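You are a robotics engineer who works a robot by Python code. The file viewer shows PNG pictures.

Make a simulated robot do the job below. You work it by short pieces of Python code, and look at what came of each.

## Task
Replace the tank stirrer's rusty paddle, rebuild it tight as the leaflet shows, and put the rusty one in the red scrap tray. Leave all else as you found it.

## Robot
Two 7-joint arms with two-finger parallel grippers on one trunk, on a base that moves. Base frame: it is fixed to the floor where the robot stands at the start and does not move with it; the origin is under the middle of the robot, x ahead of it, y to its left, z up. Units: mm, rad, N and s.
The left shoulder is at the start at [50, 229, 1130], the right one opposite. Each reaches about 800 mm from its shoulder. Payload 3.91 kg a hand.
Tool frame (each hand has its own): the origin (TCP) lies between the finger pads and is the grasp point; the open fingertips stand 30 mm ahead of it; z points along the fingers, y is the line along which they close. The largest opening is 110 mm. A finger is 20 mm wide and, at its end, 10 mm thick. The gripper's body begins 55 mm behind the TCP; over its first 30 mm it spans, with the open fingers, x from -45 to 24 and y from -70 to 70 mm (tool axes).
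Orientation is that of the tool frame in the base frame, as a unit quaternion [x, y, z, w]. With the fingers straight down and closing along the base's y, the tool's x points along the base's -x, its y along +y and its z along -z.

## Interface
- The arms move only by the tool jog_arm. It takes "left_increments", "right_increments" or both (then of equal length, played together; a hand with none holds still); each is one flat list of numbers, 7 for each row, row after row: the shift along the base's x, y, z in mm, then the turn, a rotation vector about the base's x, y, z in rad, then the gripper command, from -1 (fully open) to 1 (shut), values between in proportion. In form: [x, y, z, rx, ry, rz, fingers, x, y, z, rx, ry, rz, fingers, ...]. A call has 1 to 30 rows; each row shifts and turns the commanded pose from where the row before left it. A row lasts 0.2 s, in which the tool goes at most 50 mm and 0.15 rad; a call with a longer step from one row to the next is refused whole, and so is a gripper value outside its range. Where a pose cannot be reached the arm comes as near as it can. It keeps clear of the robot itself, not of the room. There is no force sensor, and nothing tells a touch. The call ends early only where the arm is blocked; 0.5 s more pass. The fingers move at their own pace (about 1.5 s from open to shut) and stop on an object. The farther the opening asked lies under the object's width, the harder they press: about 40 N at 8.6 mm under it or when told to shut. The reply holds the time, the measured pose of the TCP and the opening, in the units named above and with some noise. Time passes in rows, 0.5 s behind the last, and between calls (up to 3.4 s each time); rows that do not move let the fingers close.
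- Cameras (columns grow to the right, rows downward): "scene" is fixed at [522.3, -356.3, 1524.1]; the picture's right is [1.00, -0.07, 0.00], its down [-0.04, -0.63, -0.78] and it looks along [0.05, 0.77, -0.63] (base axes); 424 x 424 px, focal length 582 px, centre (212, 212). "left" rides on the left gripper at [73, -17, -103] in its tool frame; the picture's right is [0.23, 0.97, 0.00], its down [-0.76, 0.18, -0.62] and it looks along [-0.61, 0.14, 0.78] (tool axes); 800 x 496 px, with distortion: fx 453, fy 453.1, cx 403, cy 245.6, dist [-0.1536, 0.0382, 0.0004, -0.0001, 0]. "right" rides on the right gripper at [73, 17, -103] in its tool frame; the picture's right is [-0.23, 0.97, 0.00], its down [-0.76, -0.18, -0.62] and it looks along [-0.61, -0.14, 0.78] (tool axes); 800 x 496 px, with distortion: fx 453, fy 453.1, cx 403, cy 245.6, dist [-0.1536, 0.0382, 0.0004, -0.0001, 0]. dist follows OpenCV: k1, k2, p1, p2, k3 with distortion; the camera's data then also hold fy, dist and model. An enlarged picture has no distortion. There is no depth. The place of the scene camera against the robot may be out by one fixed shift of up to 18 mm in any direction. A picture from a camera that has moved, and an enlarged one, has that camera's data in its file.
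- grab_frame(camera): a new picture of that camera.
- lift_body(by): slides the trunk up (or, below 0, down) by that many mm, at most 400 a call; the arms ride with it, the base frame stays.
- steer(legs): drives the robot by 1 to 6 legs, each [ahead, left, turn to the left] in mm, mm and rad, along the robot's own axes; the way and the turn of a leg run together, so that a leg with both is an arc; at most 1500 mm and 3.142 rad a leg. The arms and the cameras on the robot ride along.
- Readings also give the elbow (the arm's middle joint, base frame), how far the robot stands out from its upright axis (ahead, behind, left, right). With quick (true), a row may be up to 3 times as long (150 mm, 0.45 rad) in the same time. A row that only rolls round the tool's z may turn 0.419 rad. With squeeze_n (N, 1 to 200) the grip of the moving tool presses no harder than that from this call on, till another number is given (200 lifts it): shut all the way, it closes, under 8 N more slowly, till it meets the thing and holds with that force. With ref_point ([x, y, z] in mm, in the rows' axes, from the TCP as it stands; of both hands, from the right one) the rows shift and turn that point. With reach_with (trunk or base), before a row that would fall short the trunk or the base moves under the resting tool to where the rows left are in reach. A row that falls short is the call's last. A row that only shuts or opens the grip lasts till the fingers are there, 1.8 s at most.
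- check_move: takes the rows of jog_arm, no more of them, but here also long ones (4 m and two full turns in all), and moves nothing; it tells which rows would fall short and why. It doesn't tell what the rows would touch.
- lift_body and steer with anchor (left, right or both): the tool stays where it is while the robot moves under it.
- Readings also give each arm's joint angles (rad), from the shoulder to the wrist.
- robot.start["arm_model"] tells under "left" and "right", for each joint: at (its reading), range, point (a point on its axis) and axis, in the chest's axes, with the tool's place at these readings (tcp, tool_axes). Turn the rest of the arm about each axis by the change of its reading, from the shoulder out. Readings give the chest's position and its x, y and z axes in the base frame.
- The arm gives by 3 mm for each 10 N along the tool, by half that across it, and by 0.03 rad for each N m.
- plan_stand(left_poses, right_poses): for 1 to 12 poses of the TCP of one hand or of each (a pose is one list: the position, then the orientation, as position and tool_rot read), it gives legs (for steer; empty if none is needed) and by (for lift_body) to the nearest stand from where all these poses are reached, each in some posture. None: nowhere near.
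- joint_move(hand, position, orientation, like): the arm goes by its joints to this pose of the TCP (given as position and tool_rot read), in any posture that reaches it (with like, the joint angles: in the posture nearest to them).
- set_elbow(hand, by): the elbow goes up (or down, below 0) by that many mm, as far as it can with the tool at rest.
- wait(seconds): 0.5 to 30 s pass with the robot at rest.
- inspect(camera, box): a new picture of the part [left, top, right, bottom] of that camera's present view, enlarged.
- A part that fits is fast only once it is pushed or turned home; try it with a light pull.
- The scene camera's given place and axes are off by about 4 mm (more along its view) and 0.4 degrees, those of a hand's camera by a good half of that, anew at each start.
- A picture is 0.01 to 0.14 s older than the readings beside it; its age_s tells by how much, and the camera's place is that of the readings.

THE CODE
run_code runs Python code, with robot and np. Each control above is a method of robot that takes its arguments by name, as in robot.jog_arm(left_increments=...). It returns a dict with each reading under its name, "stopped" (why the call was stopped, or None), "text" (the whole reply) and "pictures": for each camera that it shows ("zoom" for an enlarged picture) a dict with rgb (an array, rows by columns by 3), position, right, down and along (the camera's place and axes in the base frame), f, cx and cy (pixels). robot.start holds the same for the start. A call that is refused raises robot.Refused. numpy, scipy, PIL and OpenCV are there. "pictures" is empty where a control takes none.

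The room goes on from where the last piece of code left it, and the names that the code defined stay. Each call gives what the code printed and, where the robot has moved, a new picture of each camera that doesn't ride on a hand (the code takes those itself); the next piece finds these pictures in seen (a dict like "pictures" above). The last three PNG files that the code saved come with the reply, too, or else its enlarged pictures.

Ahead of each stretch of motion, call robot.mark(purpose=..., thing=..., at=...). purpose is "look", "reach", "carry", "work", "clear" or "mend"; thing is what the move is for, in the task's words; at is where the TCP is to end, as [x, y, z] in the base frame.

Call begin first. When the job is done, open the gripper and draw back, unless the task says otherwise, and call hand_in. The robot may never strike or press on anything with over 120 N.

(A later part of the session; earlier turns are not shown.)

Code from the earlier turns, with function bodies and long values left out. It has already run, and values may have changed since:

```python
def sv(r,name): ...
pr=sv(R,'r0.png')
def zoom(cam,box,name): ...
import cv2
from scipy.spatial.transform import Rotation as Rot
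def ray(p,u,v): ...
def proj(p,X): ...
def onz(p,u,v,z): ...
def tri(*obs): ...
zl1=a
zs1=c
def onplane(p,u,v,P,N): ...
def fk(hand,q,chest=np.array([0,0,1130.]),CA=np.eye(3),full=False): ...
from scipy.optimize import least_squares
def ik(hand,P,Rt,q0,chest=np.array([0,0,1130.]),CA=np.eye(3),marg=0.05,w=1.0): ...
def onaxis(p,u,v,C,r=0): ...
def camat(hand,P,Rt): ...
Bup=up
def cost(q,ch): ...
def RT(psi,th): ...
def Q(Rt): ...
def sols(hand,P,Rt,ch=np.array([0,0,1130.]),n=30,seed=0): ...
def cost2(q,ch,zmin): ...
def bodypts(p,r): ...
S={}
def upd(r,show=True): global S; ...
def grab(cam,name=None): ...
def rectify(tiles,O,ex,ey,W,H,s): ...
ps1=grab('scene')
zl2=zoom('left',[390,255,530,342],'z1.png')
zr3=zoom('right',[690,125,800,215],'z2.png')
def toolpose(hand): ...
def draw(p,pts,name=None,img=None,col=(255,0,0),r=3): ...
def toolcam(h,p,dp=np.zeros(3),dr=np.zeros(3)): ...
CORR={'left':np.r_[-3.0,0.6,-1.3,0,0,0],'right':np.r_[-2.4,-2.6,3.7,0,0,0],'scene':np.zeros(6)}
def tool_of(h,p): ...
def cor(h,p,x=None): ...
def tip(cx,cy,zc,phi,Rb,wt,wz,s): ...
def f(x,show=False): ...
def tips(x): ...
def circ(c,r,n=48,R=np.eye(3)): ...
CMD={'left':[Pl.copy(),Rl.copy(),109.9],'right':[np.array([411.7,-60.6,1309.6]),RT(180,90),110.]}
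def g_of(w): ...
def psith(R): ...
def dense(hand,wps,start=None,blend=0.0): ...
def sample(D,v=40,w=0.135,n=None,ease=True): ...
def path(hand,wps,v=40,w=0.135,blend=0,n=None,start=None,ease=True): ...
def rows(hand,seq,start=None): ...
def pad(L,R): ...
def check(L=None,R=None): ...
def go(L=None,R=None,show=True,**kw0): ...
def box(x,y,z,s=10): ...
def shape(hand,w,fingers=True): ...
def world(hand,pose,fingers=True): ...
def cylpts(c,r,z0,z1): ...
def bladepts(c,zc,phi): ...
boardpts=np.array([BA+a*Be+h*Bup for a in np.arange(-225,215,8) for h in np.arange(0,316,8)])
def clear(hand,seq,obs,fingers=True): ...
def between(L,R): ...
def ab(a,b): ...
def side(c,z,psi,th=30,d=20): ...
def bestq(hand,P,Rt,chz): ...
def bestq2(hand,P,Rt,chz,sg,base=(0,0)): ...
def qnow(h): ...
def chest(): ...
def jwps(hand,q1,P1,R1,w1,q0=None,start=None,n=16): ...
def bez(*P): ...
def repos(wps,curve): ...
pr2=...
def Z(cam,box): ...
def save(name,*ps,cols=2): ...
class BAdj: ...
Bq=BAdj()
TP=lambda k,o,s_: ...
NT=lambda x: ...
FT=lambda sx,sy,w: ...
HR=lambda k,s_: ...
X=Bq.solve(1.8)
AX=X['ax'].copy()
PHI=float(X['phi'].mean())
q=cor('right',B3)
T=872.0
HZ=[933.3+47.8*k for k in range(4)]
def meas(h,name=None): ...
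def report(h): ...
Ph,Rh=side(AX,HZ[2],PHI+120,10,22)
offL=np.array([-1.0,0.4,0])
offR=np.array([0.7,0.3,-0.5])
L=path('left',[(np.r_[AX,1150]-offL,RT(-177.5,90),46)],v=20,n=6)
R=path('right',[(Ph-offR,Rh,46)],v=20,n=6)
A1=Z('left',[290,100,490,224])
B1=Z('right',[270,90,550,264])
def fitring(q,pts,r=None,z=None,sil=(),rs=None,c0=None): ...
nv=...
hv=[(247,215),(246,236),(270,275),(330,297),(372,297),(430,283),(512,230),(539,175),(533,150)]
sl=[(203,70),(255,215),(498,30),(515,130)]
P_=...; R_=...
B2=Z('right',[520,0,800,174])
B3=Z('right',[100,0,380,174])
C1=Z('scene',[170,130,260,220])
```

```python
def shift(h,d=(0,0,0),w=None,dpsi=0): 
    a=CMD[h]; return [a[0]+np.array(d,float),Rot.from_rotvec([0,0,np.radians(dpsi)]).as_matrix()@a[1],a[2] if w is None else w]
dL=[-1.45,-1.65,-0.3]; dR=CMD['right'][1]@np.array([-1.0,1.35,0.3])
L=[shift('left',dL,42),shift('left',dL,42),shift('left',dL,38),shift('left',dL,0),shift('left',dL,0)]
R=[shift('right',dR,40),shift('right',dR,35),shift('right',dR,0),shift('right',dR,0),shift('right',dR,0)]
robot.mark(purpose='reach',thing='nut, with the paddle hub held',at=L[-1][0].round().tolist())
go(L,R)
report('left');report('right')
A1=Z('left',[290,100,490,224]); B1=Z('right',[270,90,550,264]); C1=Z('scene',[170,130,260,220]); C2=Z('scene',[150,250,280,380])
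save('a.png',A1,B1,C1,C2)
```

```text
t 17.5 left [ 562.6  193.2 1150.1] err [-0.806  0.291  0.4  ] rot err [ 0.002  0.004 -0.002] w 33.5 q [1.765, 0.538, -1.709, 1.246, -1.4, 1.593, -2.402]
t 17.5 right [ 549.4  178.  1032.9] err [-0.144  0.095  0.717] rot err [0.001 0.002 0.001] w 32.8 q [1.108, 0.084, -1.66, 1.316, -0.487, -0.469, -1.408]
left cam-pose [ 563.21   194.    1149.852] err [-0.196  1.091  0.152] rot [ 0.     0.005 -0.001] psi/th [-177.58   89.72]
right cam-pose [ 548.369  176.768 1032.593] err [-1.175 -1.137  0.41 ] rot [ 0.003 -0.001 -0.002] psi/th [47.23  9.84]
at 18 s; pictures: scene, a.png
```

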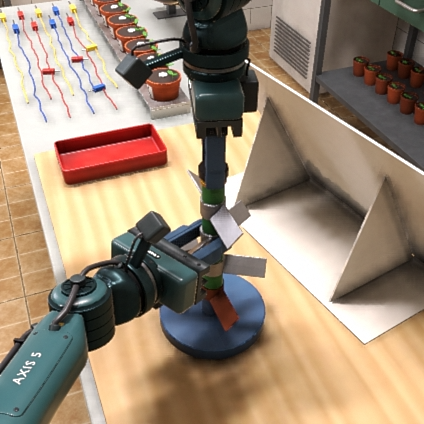

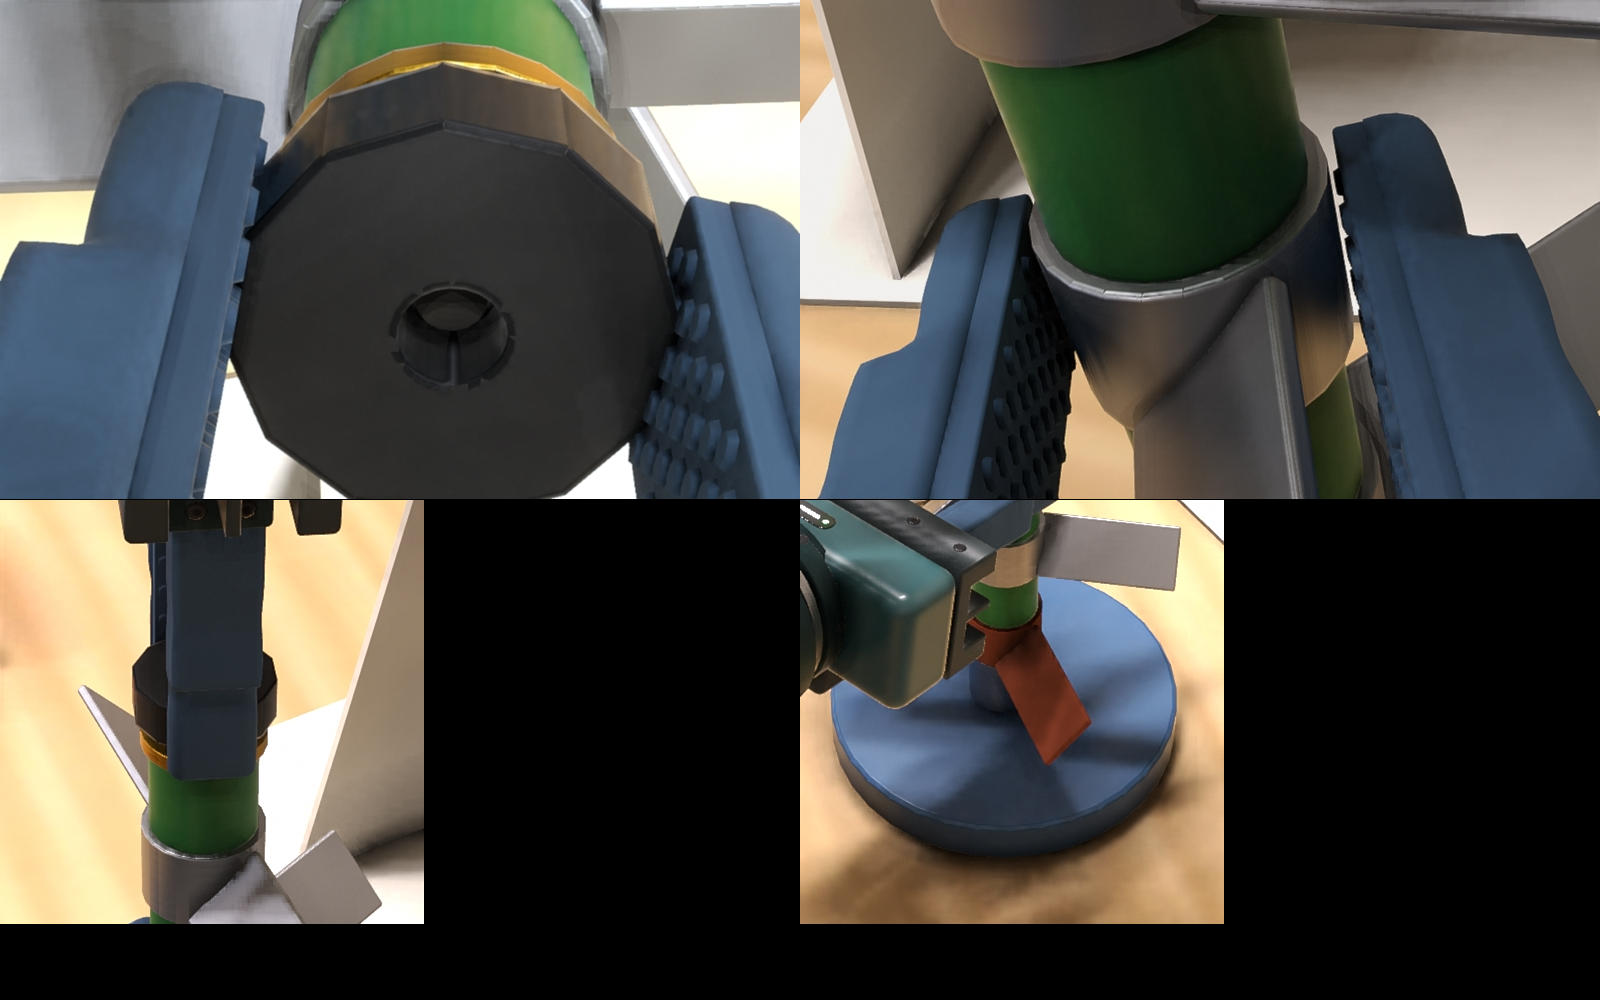

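```python
def fingerw(h,p,uv):
    q=toolcam(h,p,CORR[h][:3],CORR[h][3:]); out=[]
    for u,v in uv:
        o,d=ray(q,u,v); Xp=o+d*(X['fin'][2]-o[2])/d[2]; out.append(Xp)
    return np.array(out)
print(fingerw('right',B1,[(231,195),(533,128)]),fingerw('left',A1,[(264,101),(690,196)]))
hv=[(230,215),(231,238),(255,275),(315,297),(357,297),(415,282),(497,229),(526,175),(520,148)]
sl=[(183,66),(238,213),(482,30),(500,130)]
for kw in (dict(r=15.8),dict(z=HZ[2]+10.8)):
    c,rr,e=fitring(cor('right',B1),hv,sil=sl,rs=13.9,c0=np.r_[AX,1040],**kw); P_,R_=tool_of('right',B1); print('hub',c,rr,e,R_.T@(c-[0,0,11]-P_))
B2=Z('right',[400,110,540,197]); B3=Z('right',[420,170,560,257]);B4=Z('right',[300,150,440,237]); save('a.png',B2,B3,B4,grab('right'))
```

```text
[[  9.215 -17.026  29.755]
 [  9.459  17.309  29.755]] [[  9.59  -17.719  29.755]
 [  9.418  17.524  29.755]]
hub [ 563.246  193.009 1039.519] 15.8 0.19 [-0.25  -0.103 22.397]
hub [ 563.097  192.799 1039.7  ] 15.75 0.18 [-0.115 -0.07  22.114]
at 18 s; pictures: a.png
```

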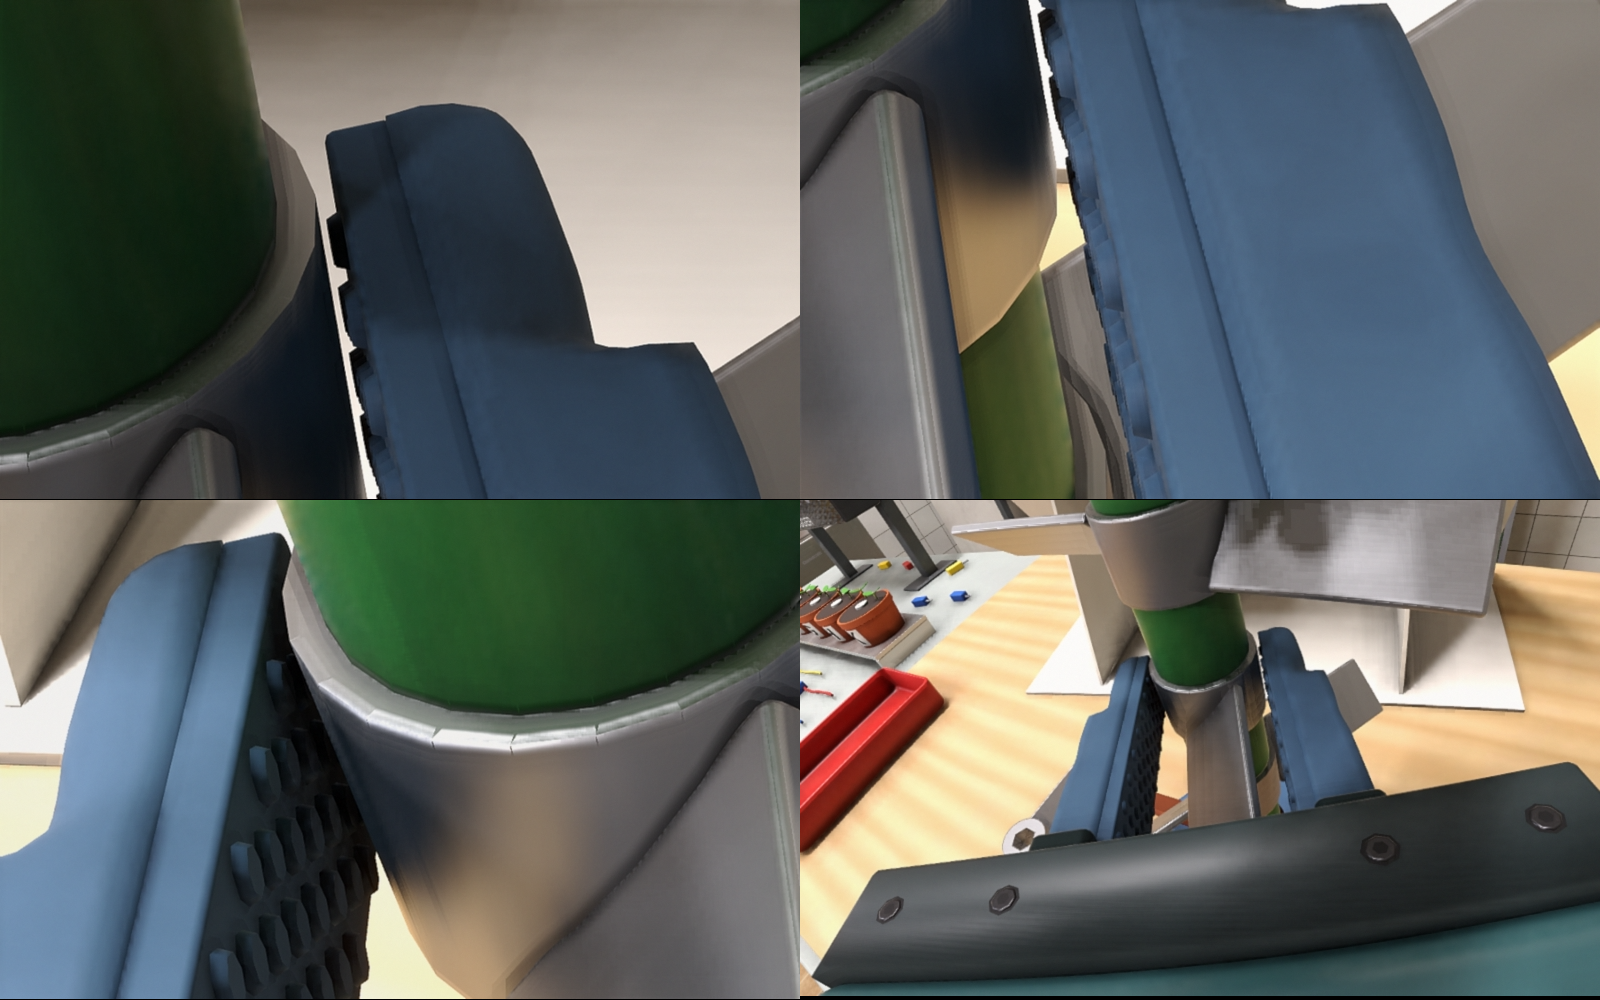

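```python
def intool(h,p,u,v,zt):
    q=toolcam(h,p,CORR[h][:3],CORR[h][3:]); o,d=ray(q,u,v); return o+d*(zt-o[2])/d[2]
print('nut centre in tool',intool('left',A1,451,338,17.4))
def roll(h,deg,w=None,slow=1,vmax=0.36,start=None):
    a=start or CMD[h]; tot=abs(np.radians(deg)); st=[0.07,0.12,0.2,0.3][:4] if slow==1 else [0.2]
    en=[0.15]; n=max(0,int(np.ceil((tot-sum(st)-sum(en))/vmax))); sp=np.array(st+[vmax]*n+en); sp*=tot/sp.sum()
    return [[a[0].copy(),a[1]@Rot.from_rotvec([0,0,-np.sign(deg)*t]).as_matrix(),a[2] if w is None else w] for t in np.cumsum(sp)]
L=roll('left',300); r=check(L)
robot.mark(purpose='work',thing='nut',at=CMD['left'][0].round().tolist())
go(L); report('left'); print(S['right_width'],S['right_position'],S['right_tool_rot'])
A2=Z('left',[290,100,490,224]); B2=Z('right',[270,90,550,264]); C3=Z('scene',[170,130,260,220]); C4=Z('scene',[150,250,280,380])
save('a.png',A2,B2,C3,C4)
```

```text
nut centre in tool [-0.848 -0.161 17.4  ]
every row is in reach
t 21.5 left [ 562.3  195.  1151.8] err [-1.106  2.091  2.1  ] rot err [ 0.004 -0.002  0.006] w 33.4 q [1.998, 0.466, -2.129, 1.246, -1.091, 1.382, 2.772]
left cam-pose [ 562.768  195.791 1151.547] err [-0.638  2.882  1.847] rot [ 0.002 -0.001  0.006] psi/th [122.83  89.93]
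32.8 [549.4, 177.9, 1033.3] [0.701, 0.307, 0.589, -0.259]
at 21 s; pictures: scene, a.png
```

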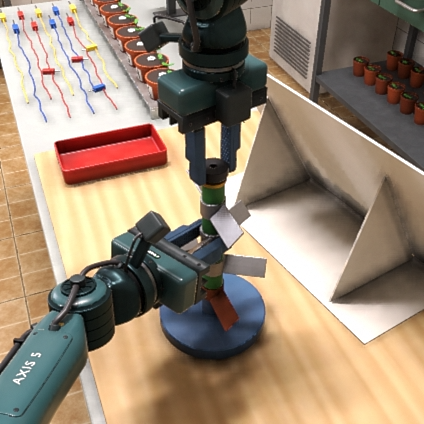

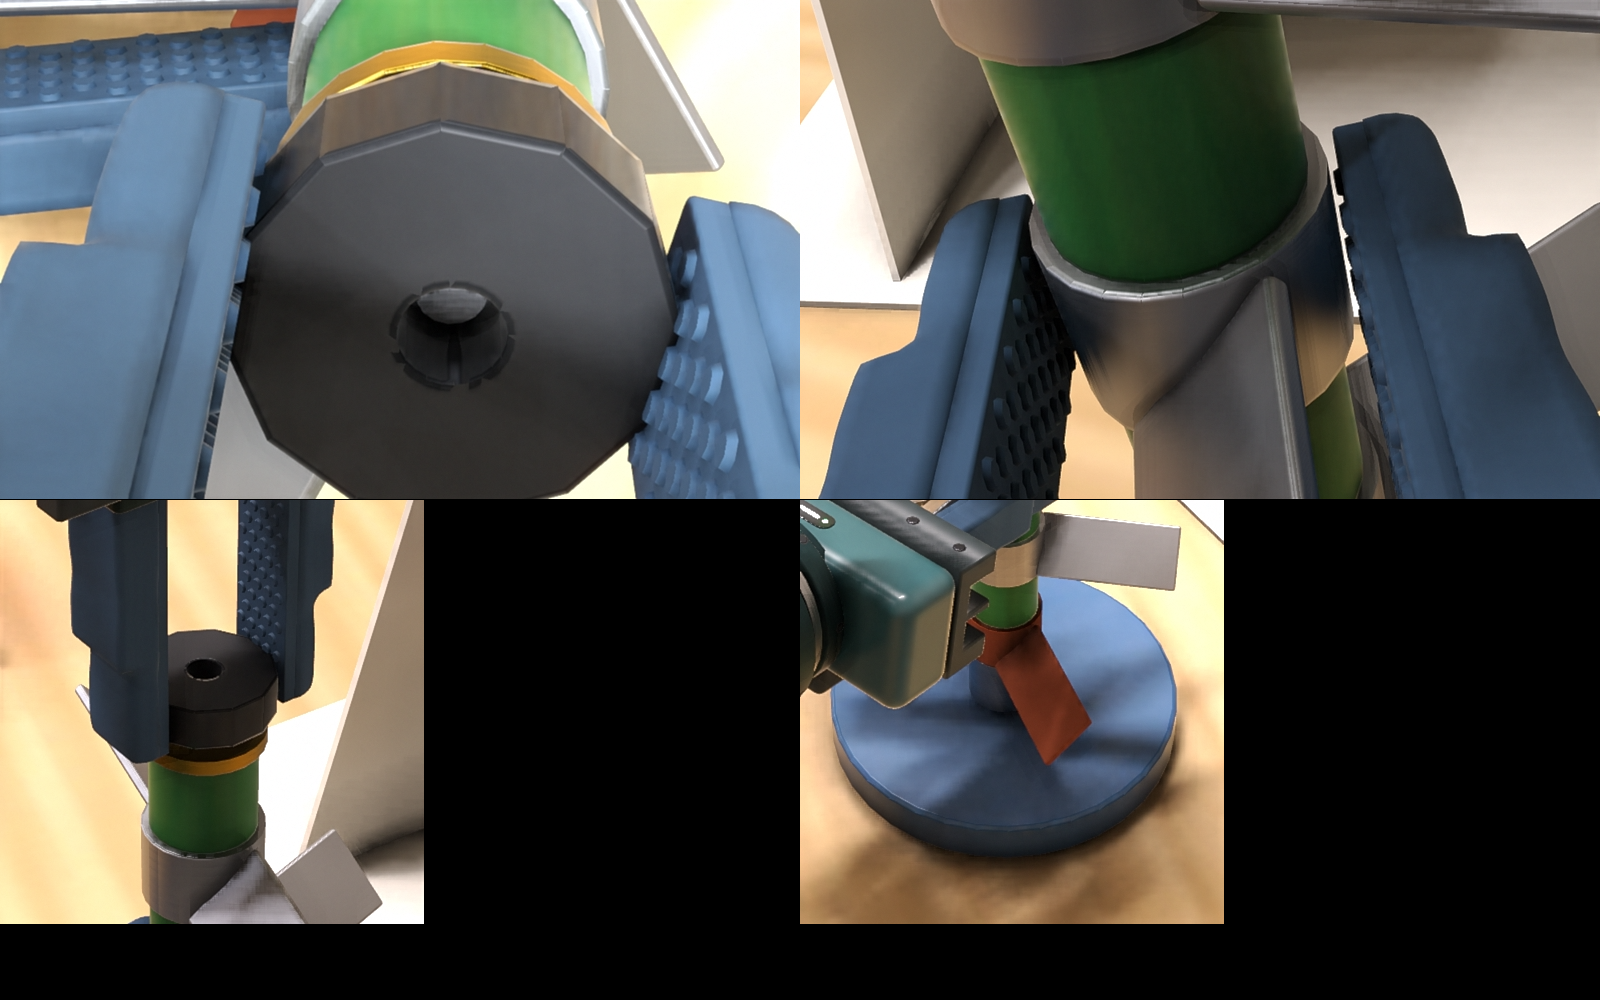

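```python
def restroke(h,back,fwd,dz0,dz,dxy=(0,0),wo=46):
    a=CMD[h]; seq=[[a[0].copy(),a[1],wo]]
    seq.append([a[0]+np.r_[dxy,dz0],a[1]@Rot.from_rotvec([0,0,-np.sign(back)*0.14]).as_matrix(),wo])
    seq+=roll(h,back-np.sign(back)*np.degrees(0.14),slow=0,vmax=0.41,start=seq[-1])
    b=seq[-1]; seq.append([b[0].copy(),b[1],0])
    go(**{'L' if h=='left' else 'R':seq},show=False)
    print('regrip width',S[h+'_width'],S[h+'_position'])
    seq=roll(h,fwd,slow=0,vmax=0.40); n=len(seq)
    for i,p in enumerate(seq): p[0]=p[0]+[0,0,dz*(i+1)/n]
    return seq
L=restroke('left',-300,300,1.5,2.5,(0.6,0.6))
try:
    check(L); go(L)
except robot.Refused as ex: print('refused',ex)
report('left')
A3=Z('left',[290,100,490,224]); C3=Z('scene',[170,130,260,220]); save('a.png',A3,C3)
```

```text
regrip width 34.7 [565.3, 193.5, 1151.9]
every row is in reach
t 29.6 left [ 564.5  193.7 1153.1] err [ 0.494  0.191 -0.6  ] rot err [-0.003  0.004  0.005] w 34.7 q [2.0, 0.463, -2.126, 1.237, -1.084, 1.389, 2.765]
left cam-pose [ 564.73   193.618 1152.803] err [ 0.724  0.109 -0.897] rot [-0.001  0.005  0.003] psi/th [122.7   89.91]
at 30 s; pictures: scene, a.png
```

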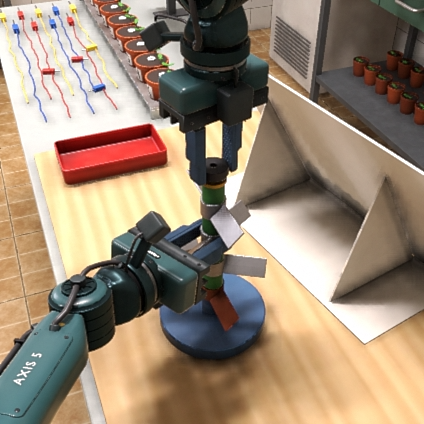

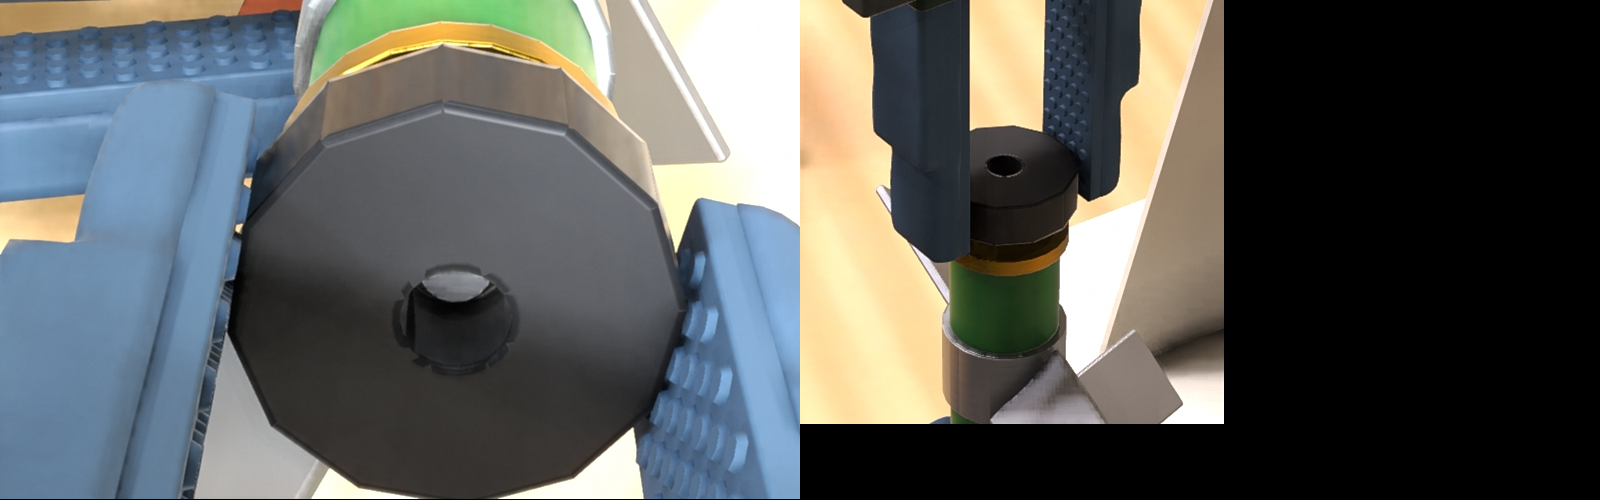

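```python
def enh(p,g=0.5,k=2):
    im=((p['rgb']/255.)**g*255).astype(np.uint8); return cv2.resize(im,None,fx=k,fy=k,interpolation=cv2.INTER_CUBIC)
C5=Z('scene',[188,150,238,200]); save('a.png',enh(C5),enh(zs1))
```

```text
at 30 s; pictures: a.png
```

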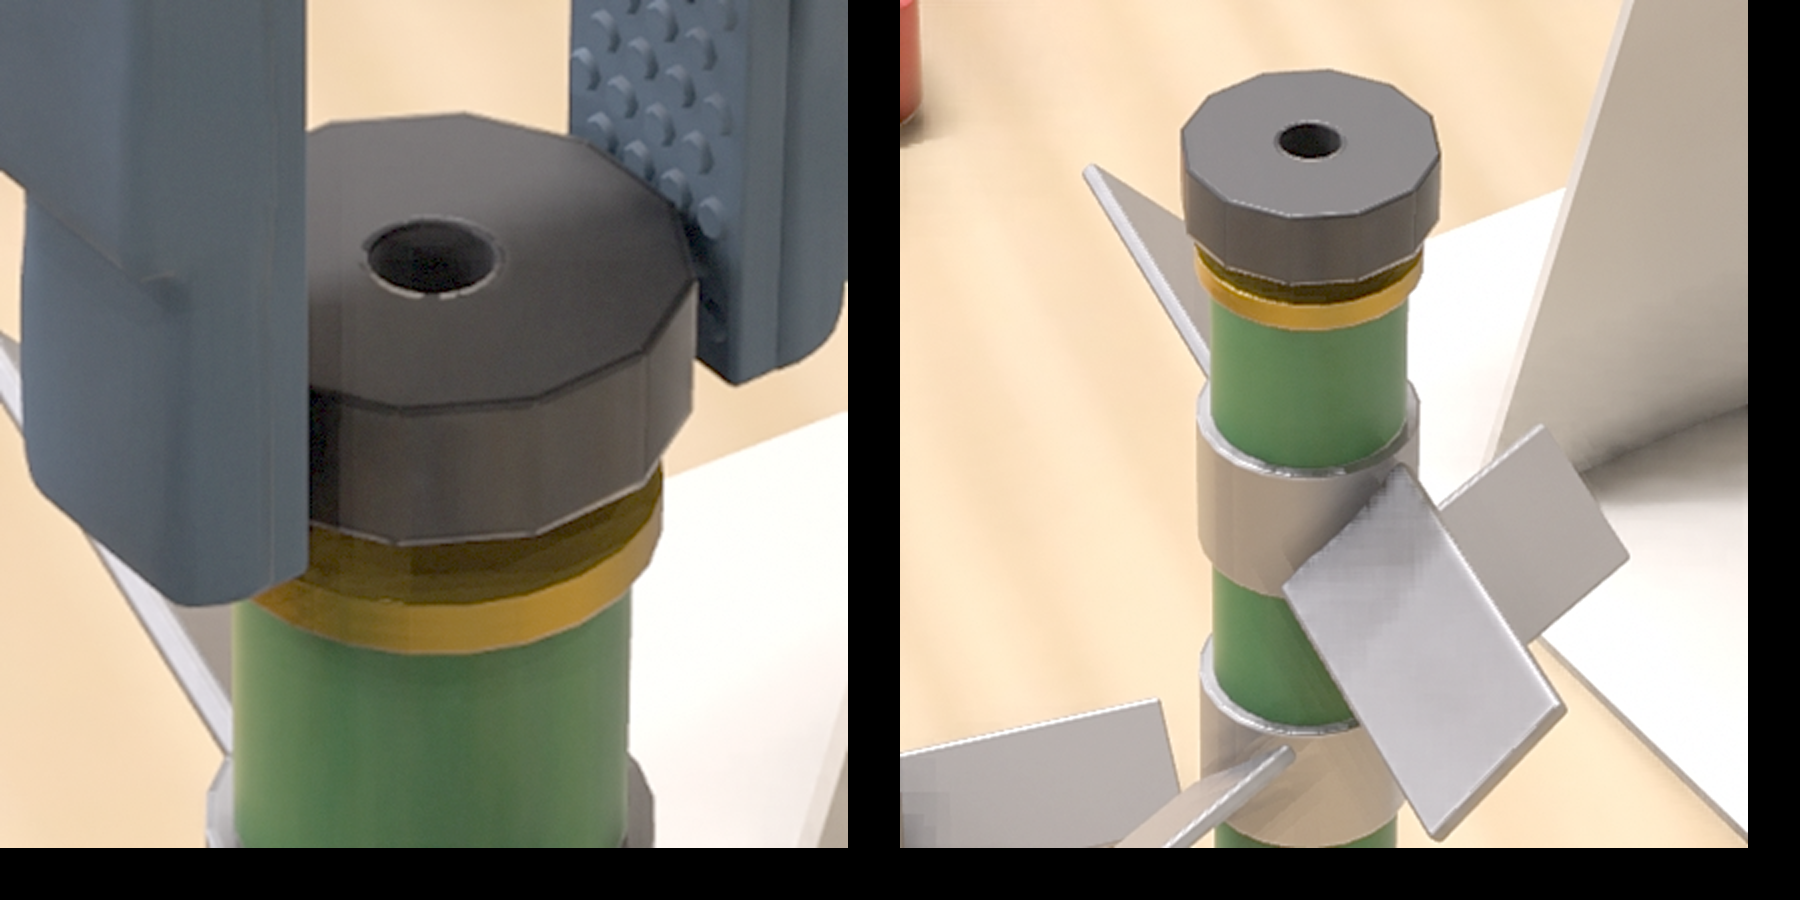

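```python
def nutz():
    p=Z('scene',[188,150,238,200]); g=cv2.cvtColor(p['rgb'],cv2.COLOR_RGB2GRAY).astype(np.float32)
    t=cv2.cvtColor(C5['rgb'],cv2.COLOR_RGB2GRAY).astype(np.float32)[100:160,172:262]
    m=cv2.matchTemplate(g,t,cv2.TM_CCOEFF_NORMED); _,mx,_,loc=cv2.minMaxLoc(m)
    u,v=loc[0]+45,loc[1]+30; print('nut top',onaxis(cor('scene',p),u,v,np.r_[AX,0]),round(mx,2)); return p
nutz()
robot.mark(purpose='work',thing='nut',at=(CMD['left'][0]+[0,0,2]).round().tolist())
L=restroke('left',-300,300,-1.5,3.5); go(L); report('left')
A3=Z('left',[290,100,490,224]); save('a.png',A3,nutz())
```

```text
nut top [ 563.919  194.954 1134.812] 1.0
regrip width 34.0 [564.7, 193.4, 1153.0]
t 37.7 left [ 562.8  194.5 1154.3] err [-1.206  0.991 -1.4  ] rot err [-0.002 -0.004  0.005] w 32.4 q [2.009, 0.468, -2.128, 1.248, -1.084, 1.386, 2.768]
left cam-pose [ 563.468  195.262 1153.468] err [-0.537  1.754 -2.232] rot [-0.002 -0.003  0.004] psi/th [122.72  90.19]
nut top [ 563.914  194.955 1135.795] 0.96
at 38 s; pictures: scene, a.png
```

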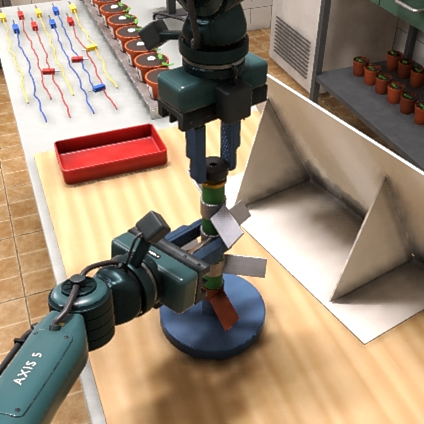

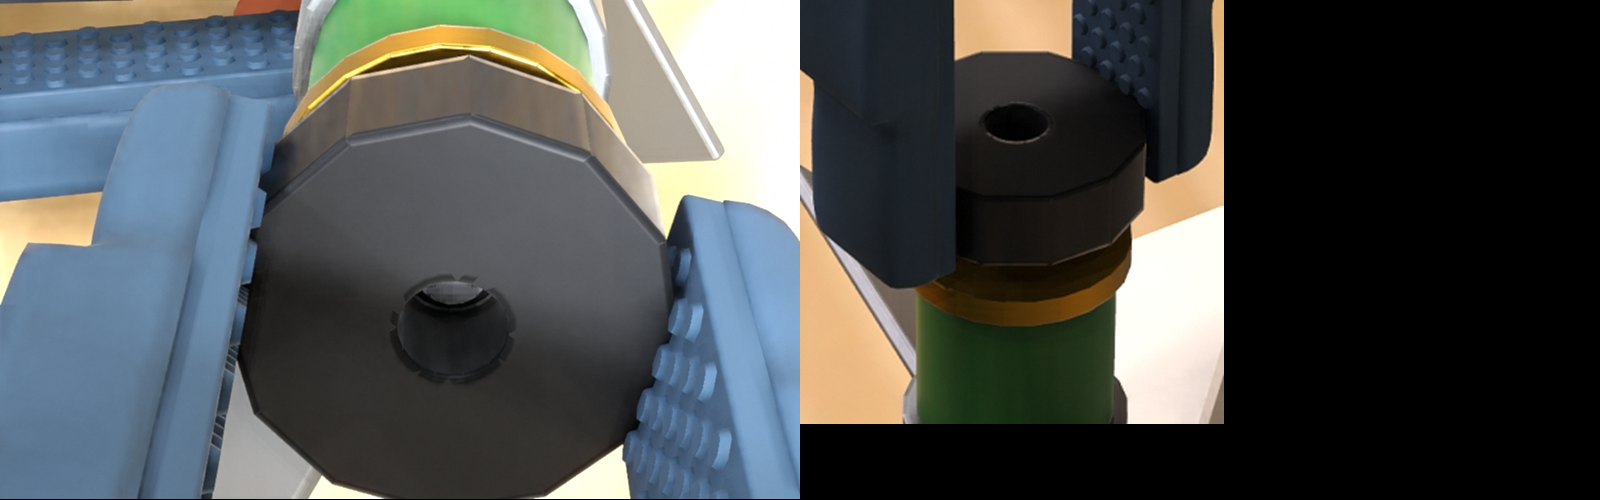

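```python
robot.mark(purpose='work',thing='nut',at=(CMD['left'][0]+[0,0,1]).round().tolist())
L=restroke('left',-300,300,-2.4,3.5); go(L); report('left')
A3=Z('left',[290,100,490,224]); save('a.png',A3,nutz())
```

```text
regrip width 34.0 [563.3, 194.6, 1153.8]
t 45.6 left [ 563.   194.1 1153.3] err [-1.006  0.591 -3.5  ] rot err [-0.004  0.005 -0.002] w 34.0 q [1.993, 0.469, -2.117, 1.241, -1.093, 1.391, 2.761]
left cam-pose [ 562.449  194.158 1153.593] err [-1.557  0.649 -3.207] rot [-0.003  0.005 -0.   ] psi/th [122.48  89.99]
nut top [ 563.91   194.955 1136.776] 0.94
at 46 s; pictures: scene, a.png
```

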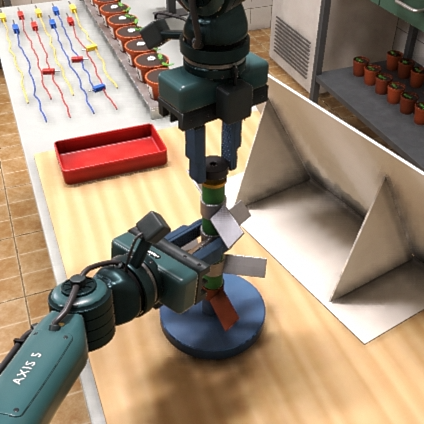

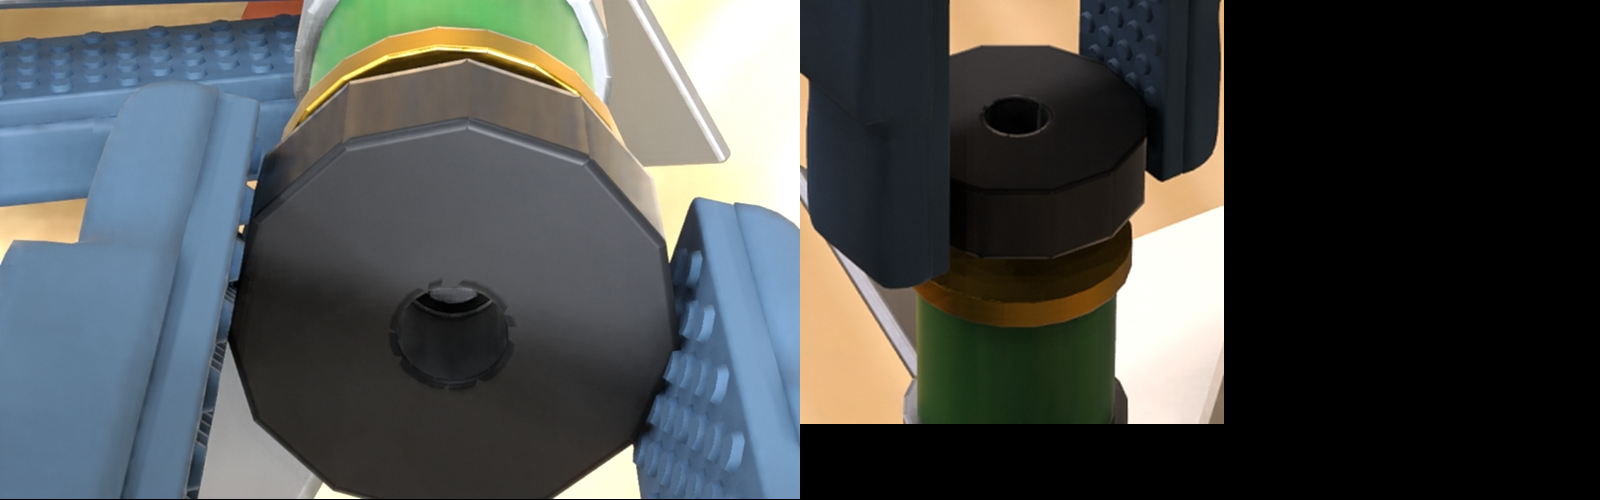

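```python
robot.mark(purpose='work',thing='nut',at=(CMD['left'][0]+[0,0,1]).round().tolist())
L=restroke('left',-300,300,-2.4,3.5); go(L); report('left')
A3=Z('left',[290,100,490,224]); save('a.png',A3,nutz())
```

```text
regrip width 34.7 [565.2, 194.5, 1154.4]
t 54.0 left [ 564.3  192.  1156.2] err [ 0.294 -1.509 -1.7  ] rot err [-0.006  0.001  0.005] w 34.7 q [1.988, 0.475, -2.093, 1.241, -1.108, 1.405, 2.772]
left cam-pose [ 564.158  193.584 1154.292] err [ 0.153  0.076 -3.608] rot [-0.003  0.002  0.003] psi/th [122.68  90.11]
nut top [ 563.904  194.955 1137.919] 0.96
at 54 s; pictures: scene, a.png
```

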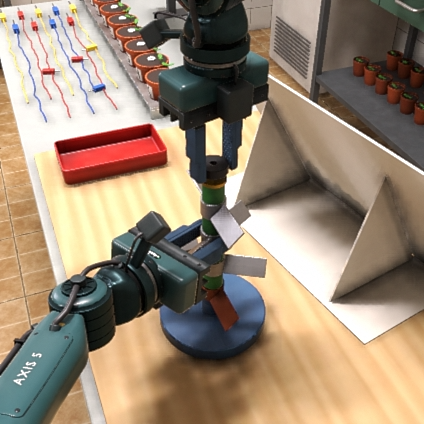

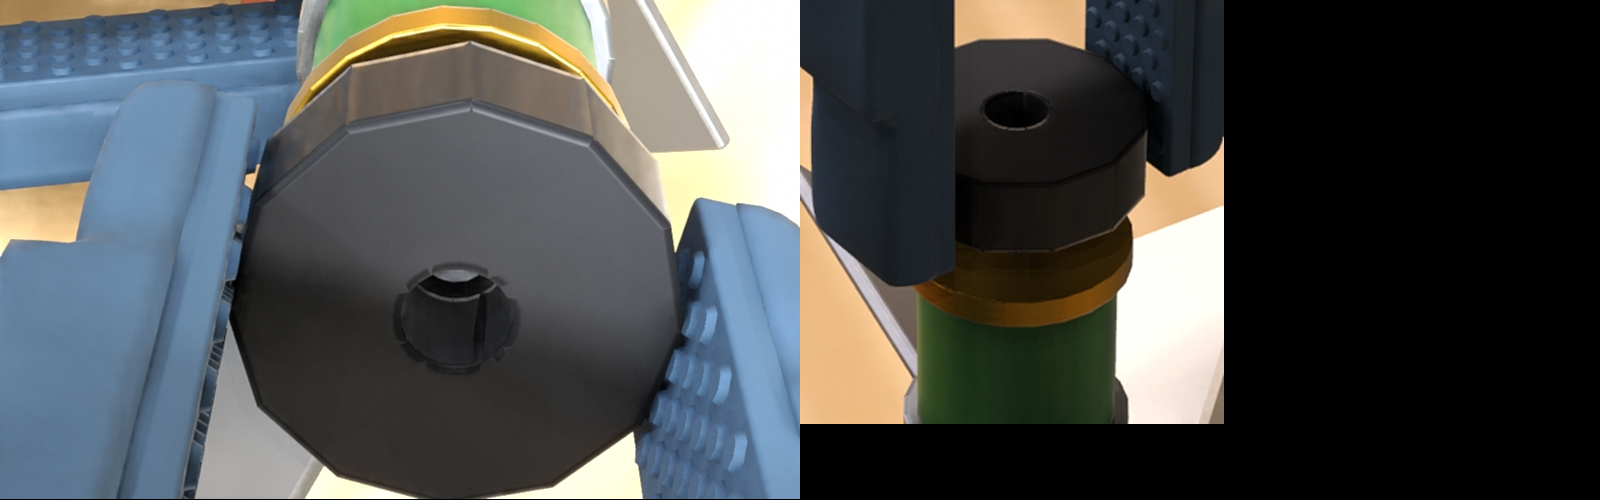

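```python
robot.mark(purpose='work',thing='nut',at=(CMD['left'][0]+[0,0,1]).round().tolist())
L=restroke('left',-300,300,-2.0,3.3); go(L); report('left')
A3=Z('left',[290,100,490,224]); save('a.png',A3,nutz())
```

```text
regrip width 32.3 [563.5, 194.0, 1155.2]
t 62.0 left [ 564.6  192.1 1158.1] err [ 0.594 -1.409 -1.1  ] rot err [-0.004  0.     0.   ] w 32.3 q [1.991, 0.468, -2.1, 1.234, -1.103, 1.405, 2.763]
left cam-pose [ 565.351  193.086 1157.389] err [ 1.345 -0.422 -1.811] rot [-0.002 -0.001 -0.003] psi/th [122.35  90.15]
nut top [ 564.432  194.918 1139.876] 0.94
at 62 s; pictures: scene, a.png
```

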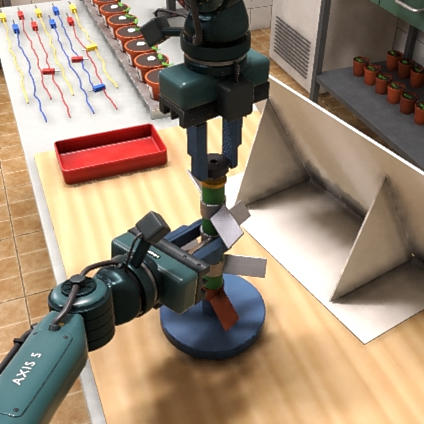

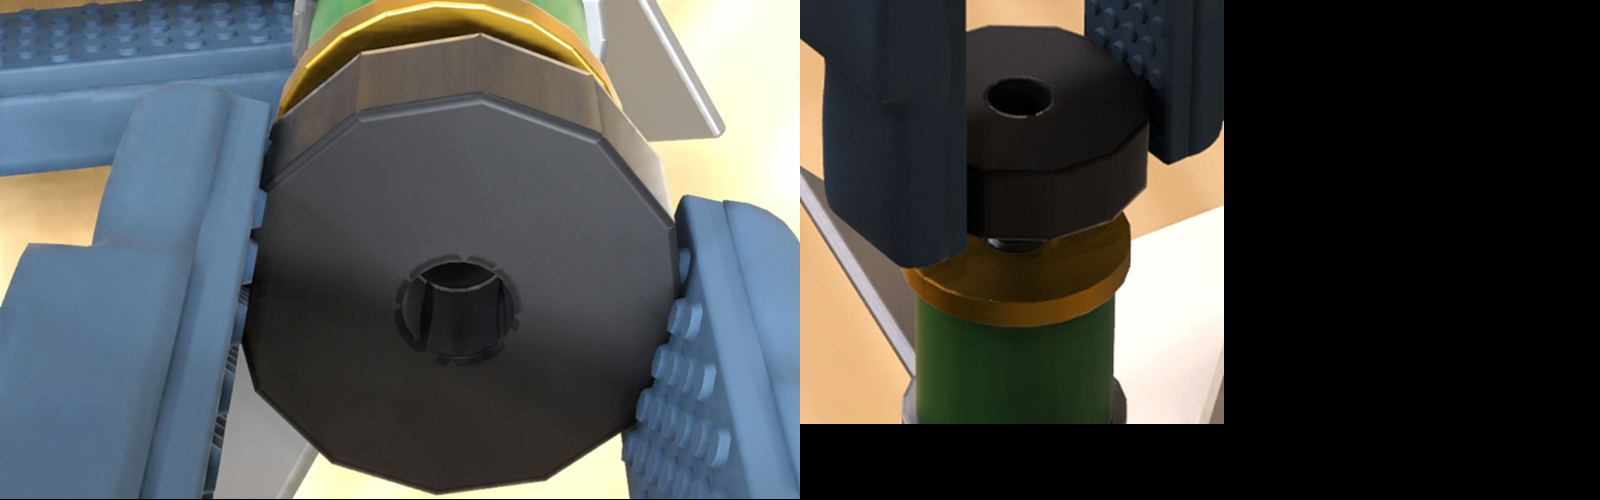

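```python
nv=[(482,93),(603,132),(675,228),(662,385),(550,480),(437,494),(328,461),(254,392),(265,189),(358,110)]
nv=[nv[i] for i in (0,1,2,4,5,6,7,8,9)]
c,rr,e=fitring(cor('left',A3),nv,r=18,c0=np.r_[AX,1140]); P_,R_=tool_of('left',A3); print('nut',c,rr,e,R_.T@(c-P_))
q=cor('scene',ps1)
def toab(p): return np.array([0.952*p[0]+0.305*p[1],-0.305*p[0]+0.952*p[1]])
for n_,(u,v),z in (('tray near-left',(66,183),T),('tray near-right',(167,164),T),('edge',(106,423),T),('edge',(72,300),T),('edge',(40,153),T)): print(n_,onz(q,u,v,z),toab(onz(q,u,v,z)))
Tz=Z('scene',[45,100,185,240]); Tz2=Z('scene',[100,215,210,325])
q=cor('right',pr); print('pen',toab(onz(q,432,155,T+4)),toab(onz(q,460,203,T+4)),'corner',toab(onz(q,351,103,T)))
q=cor('left',zl1); a_=onz(q,336,84,T+20); b_=onz(q,435,463,T+20); a2=onz(q,402,65,T+2); b2=onz(q,390,438,T+2); print('spare',a_,b_,a2,b2, np.degrees(np.arctan2(*((b_+b2-a_-a2)[:2][::-1]))))
save('a.png',enh(Tz,1),pr2)
```

```text
nut [ 564.756  193.984 1138.967] 18.0 0.23 [ 1.125 -0.018 18.42 ]
tray near-left [312.546 533.875 872.   ] [460.375 412.923]
tray near-right [500.391 584.956 872.   ] [654.784 404.259]
edge [424.08   36.457 872.   ] [414.844 -94.638]
edge [358.933 239.695 872.   ] [414.811 118.716]
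edge [247.818 638.847 872.   ] [430.771 532.598]
pen [ 495.813 -226.522] [ 557.683 -228.05 ] corner [ 415.487 -263.912]
spare [416.602 305.226 892.   ] [545.667 357.096 892.   ] [412.682 322.105 874.   ] [551.529 339.255 874.   ] 14.446518466847749
at 62 s; pictures: a.png
```

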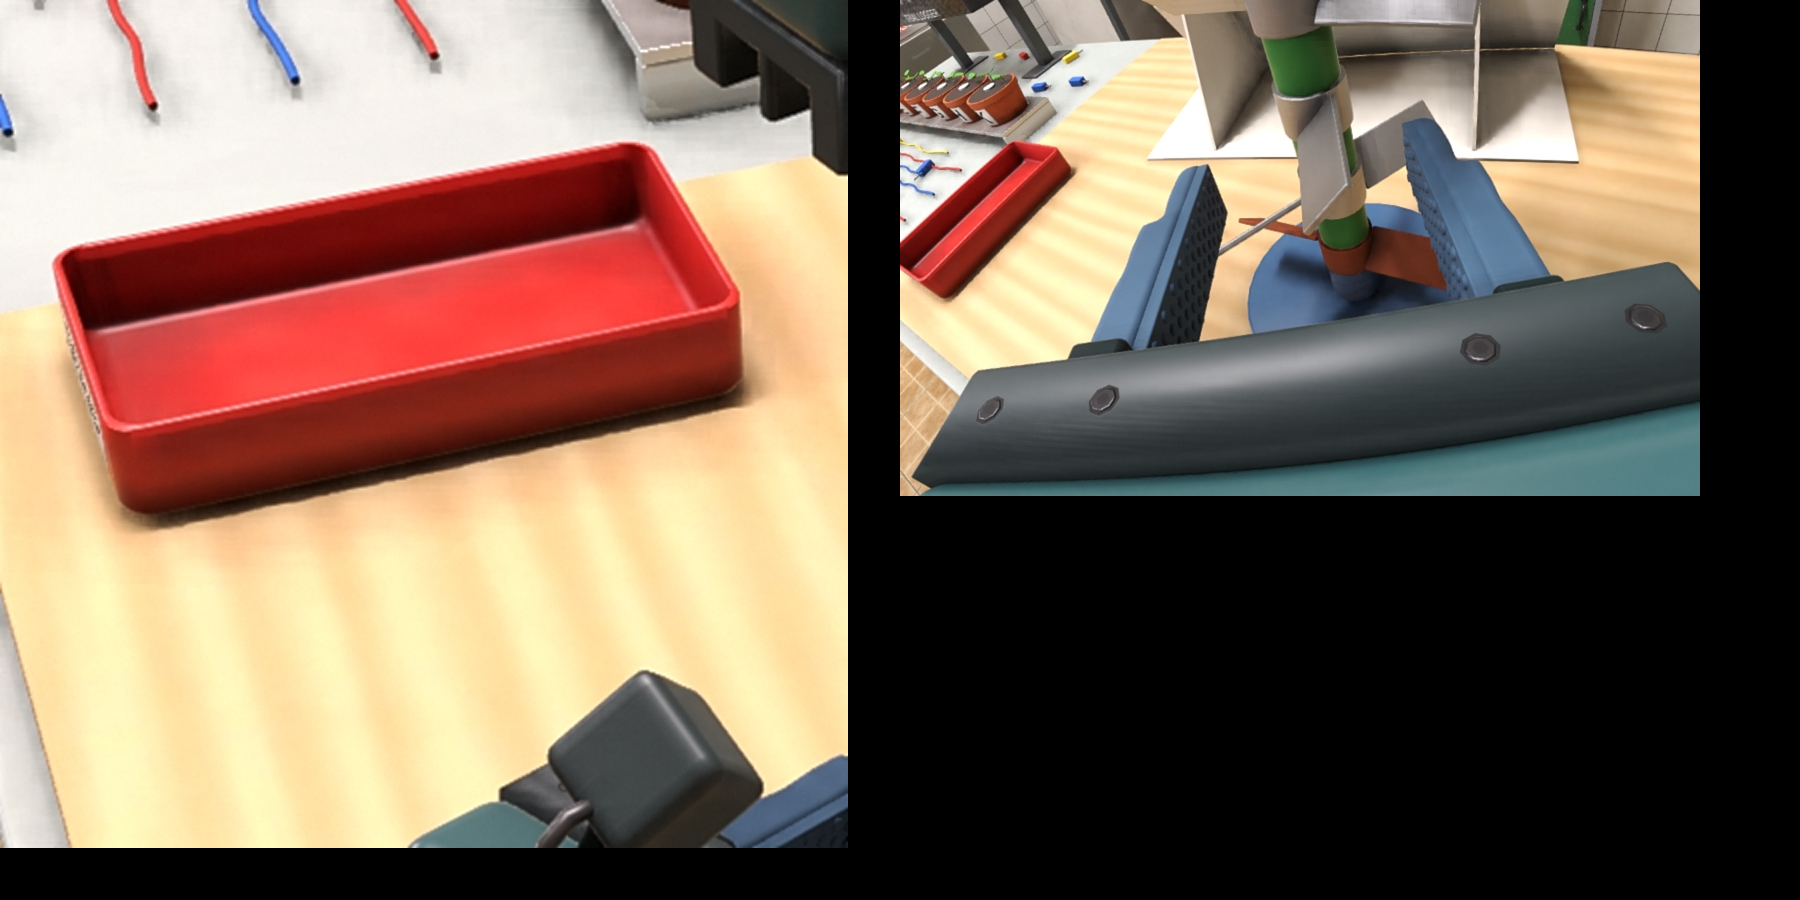

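```python
def build_obs():
    global OB
    G1=X['G1'];G2=X['G2']; gus=[]
    for g in (G1,G2):
        back=g+175*np.array([0.867,0.498,0]); top=back+235*Bup
        gus+=[g+(back-g)*s_*(1-t_)+(top-g)*t_ for t_ in np.linspace(0,1,30) for s_ in np.linspace(0,1,6)]
    tr=[np.r_[ab(a_,b_+ (460-a_)*0.045),z_] for z_ in np.linspace(T,T+34,5) for a_ in np.linspace(458,657,34) for b_ in (411,512)]+[np.r_[ab(a_,b_+(460-a_)*0.045),z_] for z_ in np.linspace(T,T+34,5) for a_ in (458,657) for b_ in np.linspace(411,512,18)]
    OB=dict(board=np.vstack([boardpts+[0,0,-4],gus]),tray=np.array(tr),pen=np.array([np.r_[ab(a_,-227),T+8] for a_ in np.linspace(495,558,10)]))
build_obs()
SP=np.array([481.3,330.9]); OB['spare']=np.vstack([cylpts(SP,16,T,T+22),bladepts(SP,T+11,14.45)])
def setstir(n,top=1129):
    OB['stir']=np.vstack([cylpts(AX,75,T,T+22),cylpts(AX,8.7,T+22,1112),cylpts(AX,4,1112,top)]+[np.vstack([bladepts(AX,HZ[k],PHI+60*k),cylpts(AX,16,HZ[k]-11,HZ[k]+11)]) for k in range(n)])
setstir(4)
def arc(h,P1,R1,w1=None,up=25,down=40,zc=None,v=45,w=0.135,start=None,blend=22,slow=True,n=None):
    a=start or CMD[h]; w1=a[2] if w1 is None else w1
    p1=a[0]+[0,0,up]; p2=P1+[0,0,down]
    wps=[(p1,a[1],a[2])]
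    if zc is not None: wps+= [(np.array(c_,float),Rot.from_rotvec(Rot.from_matrix(R1@a[1].T).as_rotvec()*(i+1)/(len(zc)+1)).as_matrix()@a[1],a[2]) for i,c_ in enumerate(zc)]
    wps+=[(p2,R1,w1),(P1+[0,0,6 if slow else 0],R1,w1)]
    seq=path(h,wps,v=v,w=w,blend=blend,start=start,n=n)
    if slow: seq+=[[P1+[0,0,2],R1,w1],[P1.copy(),R1,w1]]
    return seq
NUTP=ab(622,255); WASP=ab(622,330)
P1=np.r_[NUTP,T+30.5]
a=CMD['left']
L=[[a[0]+[0,0,3],a[1],0],[a[0]+[0,0,10],a[1],0]]
L+=arc('left',P1,a[1],up=18,down=70,zc=[[535,330,1150]],start=L[-1],blend=35)
clear('left',L[2:],OB); between(L,[CMD['right'][:2]+[33]]); check(L)
robot.mark(purpose='carry',thing='nut',at=P1.round().tolist())
go(L); report('left')
A3=Z('left',[290,100,490,224]); save('a.png',A3,grab('left'))
```

```text
left 13 {'board': (np.float64(37.7), 12), 'tray': (np.float64(95.8), 12), 'pen': (np.float64(361.9), 0), 'spare': (np.float64(64.3), 12), 'stir': (np.float64(22.1), 0), 'minz': np.float64(872.5)}
between hands 68.5 0
every row is in reach
t 65.2 left [514.  432.  906.4] err [-0.369 -0.47   3.9  ] rot err [ 0.001 -0.003 -0.007] w 32.3 q [1.513, 0.873, -2.162, 1.11, -1.292, 0.988, 2.297]
left cam-pose [515.651 432.744 905.363] err [1.282 0.274 2.863] rot [-0.001 -0.003 -0.007] psi/th [122.1   90.18]
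at 65 s; pictures: scene, a.png
```

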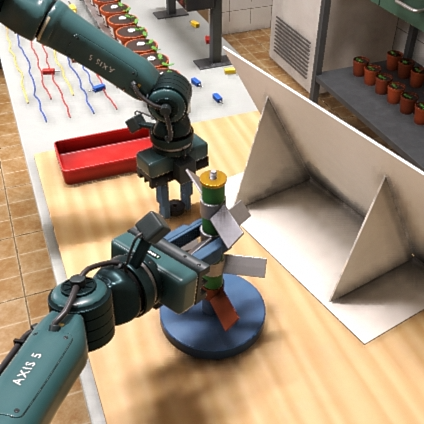

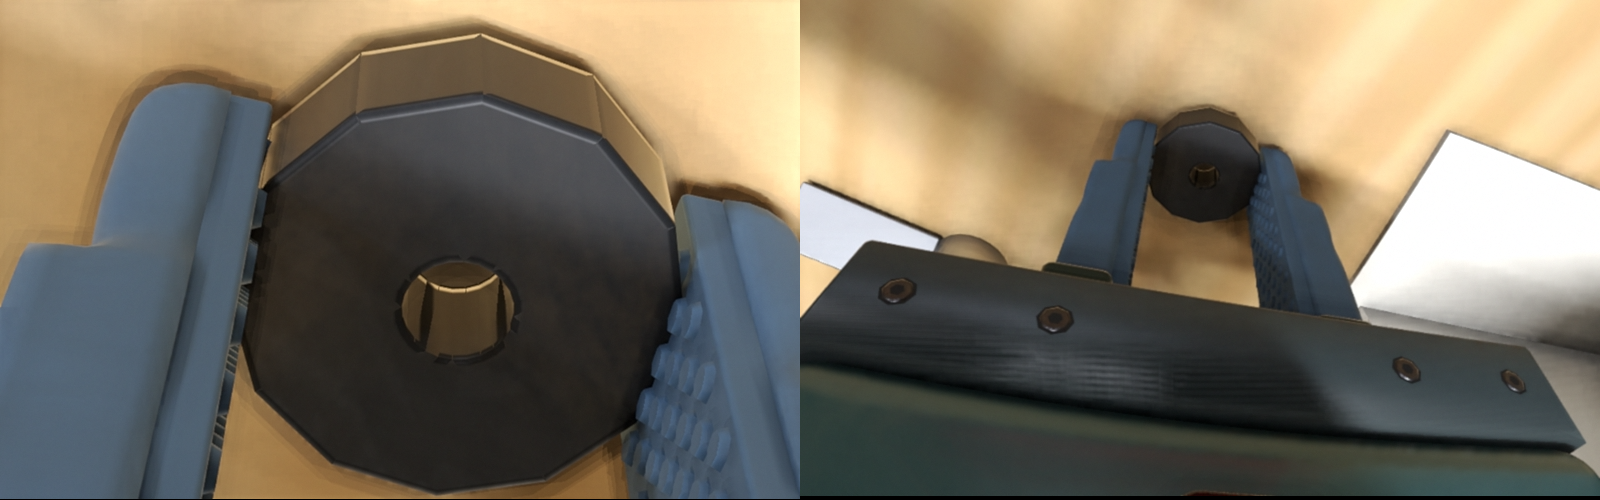

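```python
print(fk('left',qnow('left'),np.array([0,0,1280.]))[0],S['chest position'])
robot.mark(purpose='clear',thing='nut',at=(CMD['left'][0]+[0,0,3]).round().tolist())
go([shift('left',[0,0,3],0),shift('left',[0,0,3],46)]); report('left'); print(fk('left',qnow('left'),np.array([0,0,1280.]))[0],S['chest position'])
A4=Z('left',[290,100,490,224]); C1=Z('scene',[150,160,240,250]); save('a.png',A4,enh(C1,0.8,1))
```

```text
[515.066 433.073 906.762] [-0.4, -1.0, 1279.4]
t 65.9 left [514.  432.  906.3] err [-0.369 -0.47   0.8  ] rot err [-0.    -0.004 -0.007] w 46.4 q [1.517, 0.876, -2.164, 1.117, -1.293, 0.986, 2.3]
left cam-pose [515.773 432.788 905.303] err [ 1.404  0.318 -0.197] rot [-0.002 -0.004 -0.007] psi/th [122.08  90.21]
[514.782 432.473 907.645] [0.3, -0.7, 1278.5]
at 66 s; pictures: scene, a.png
```

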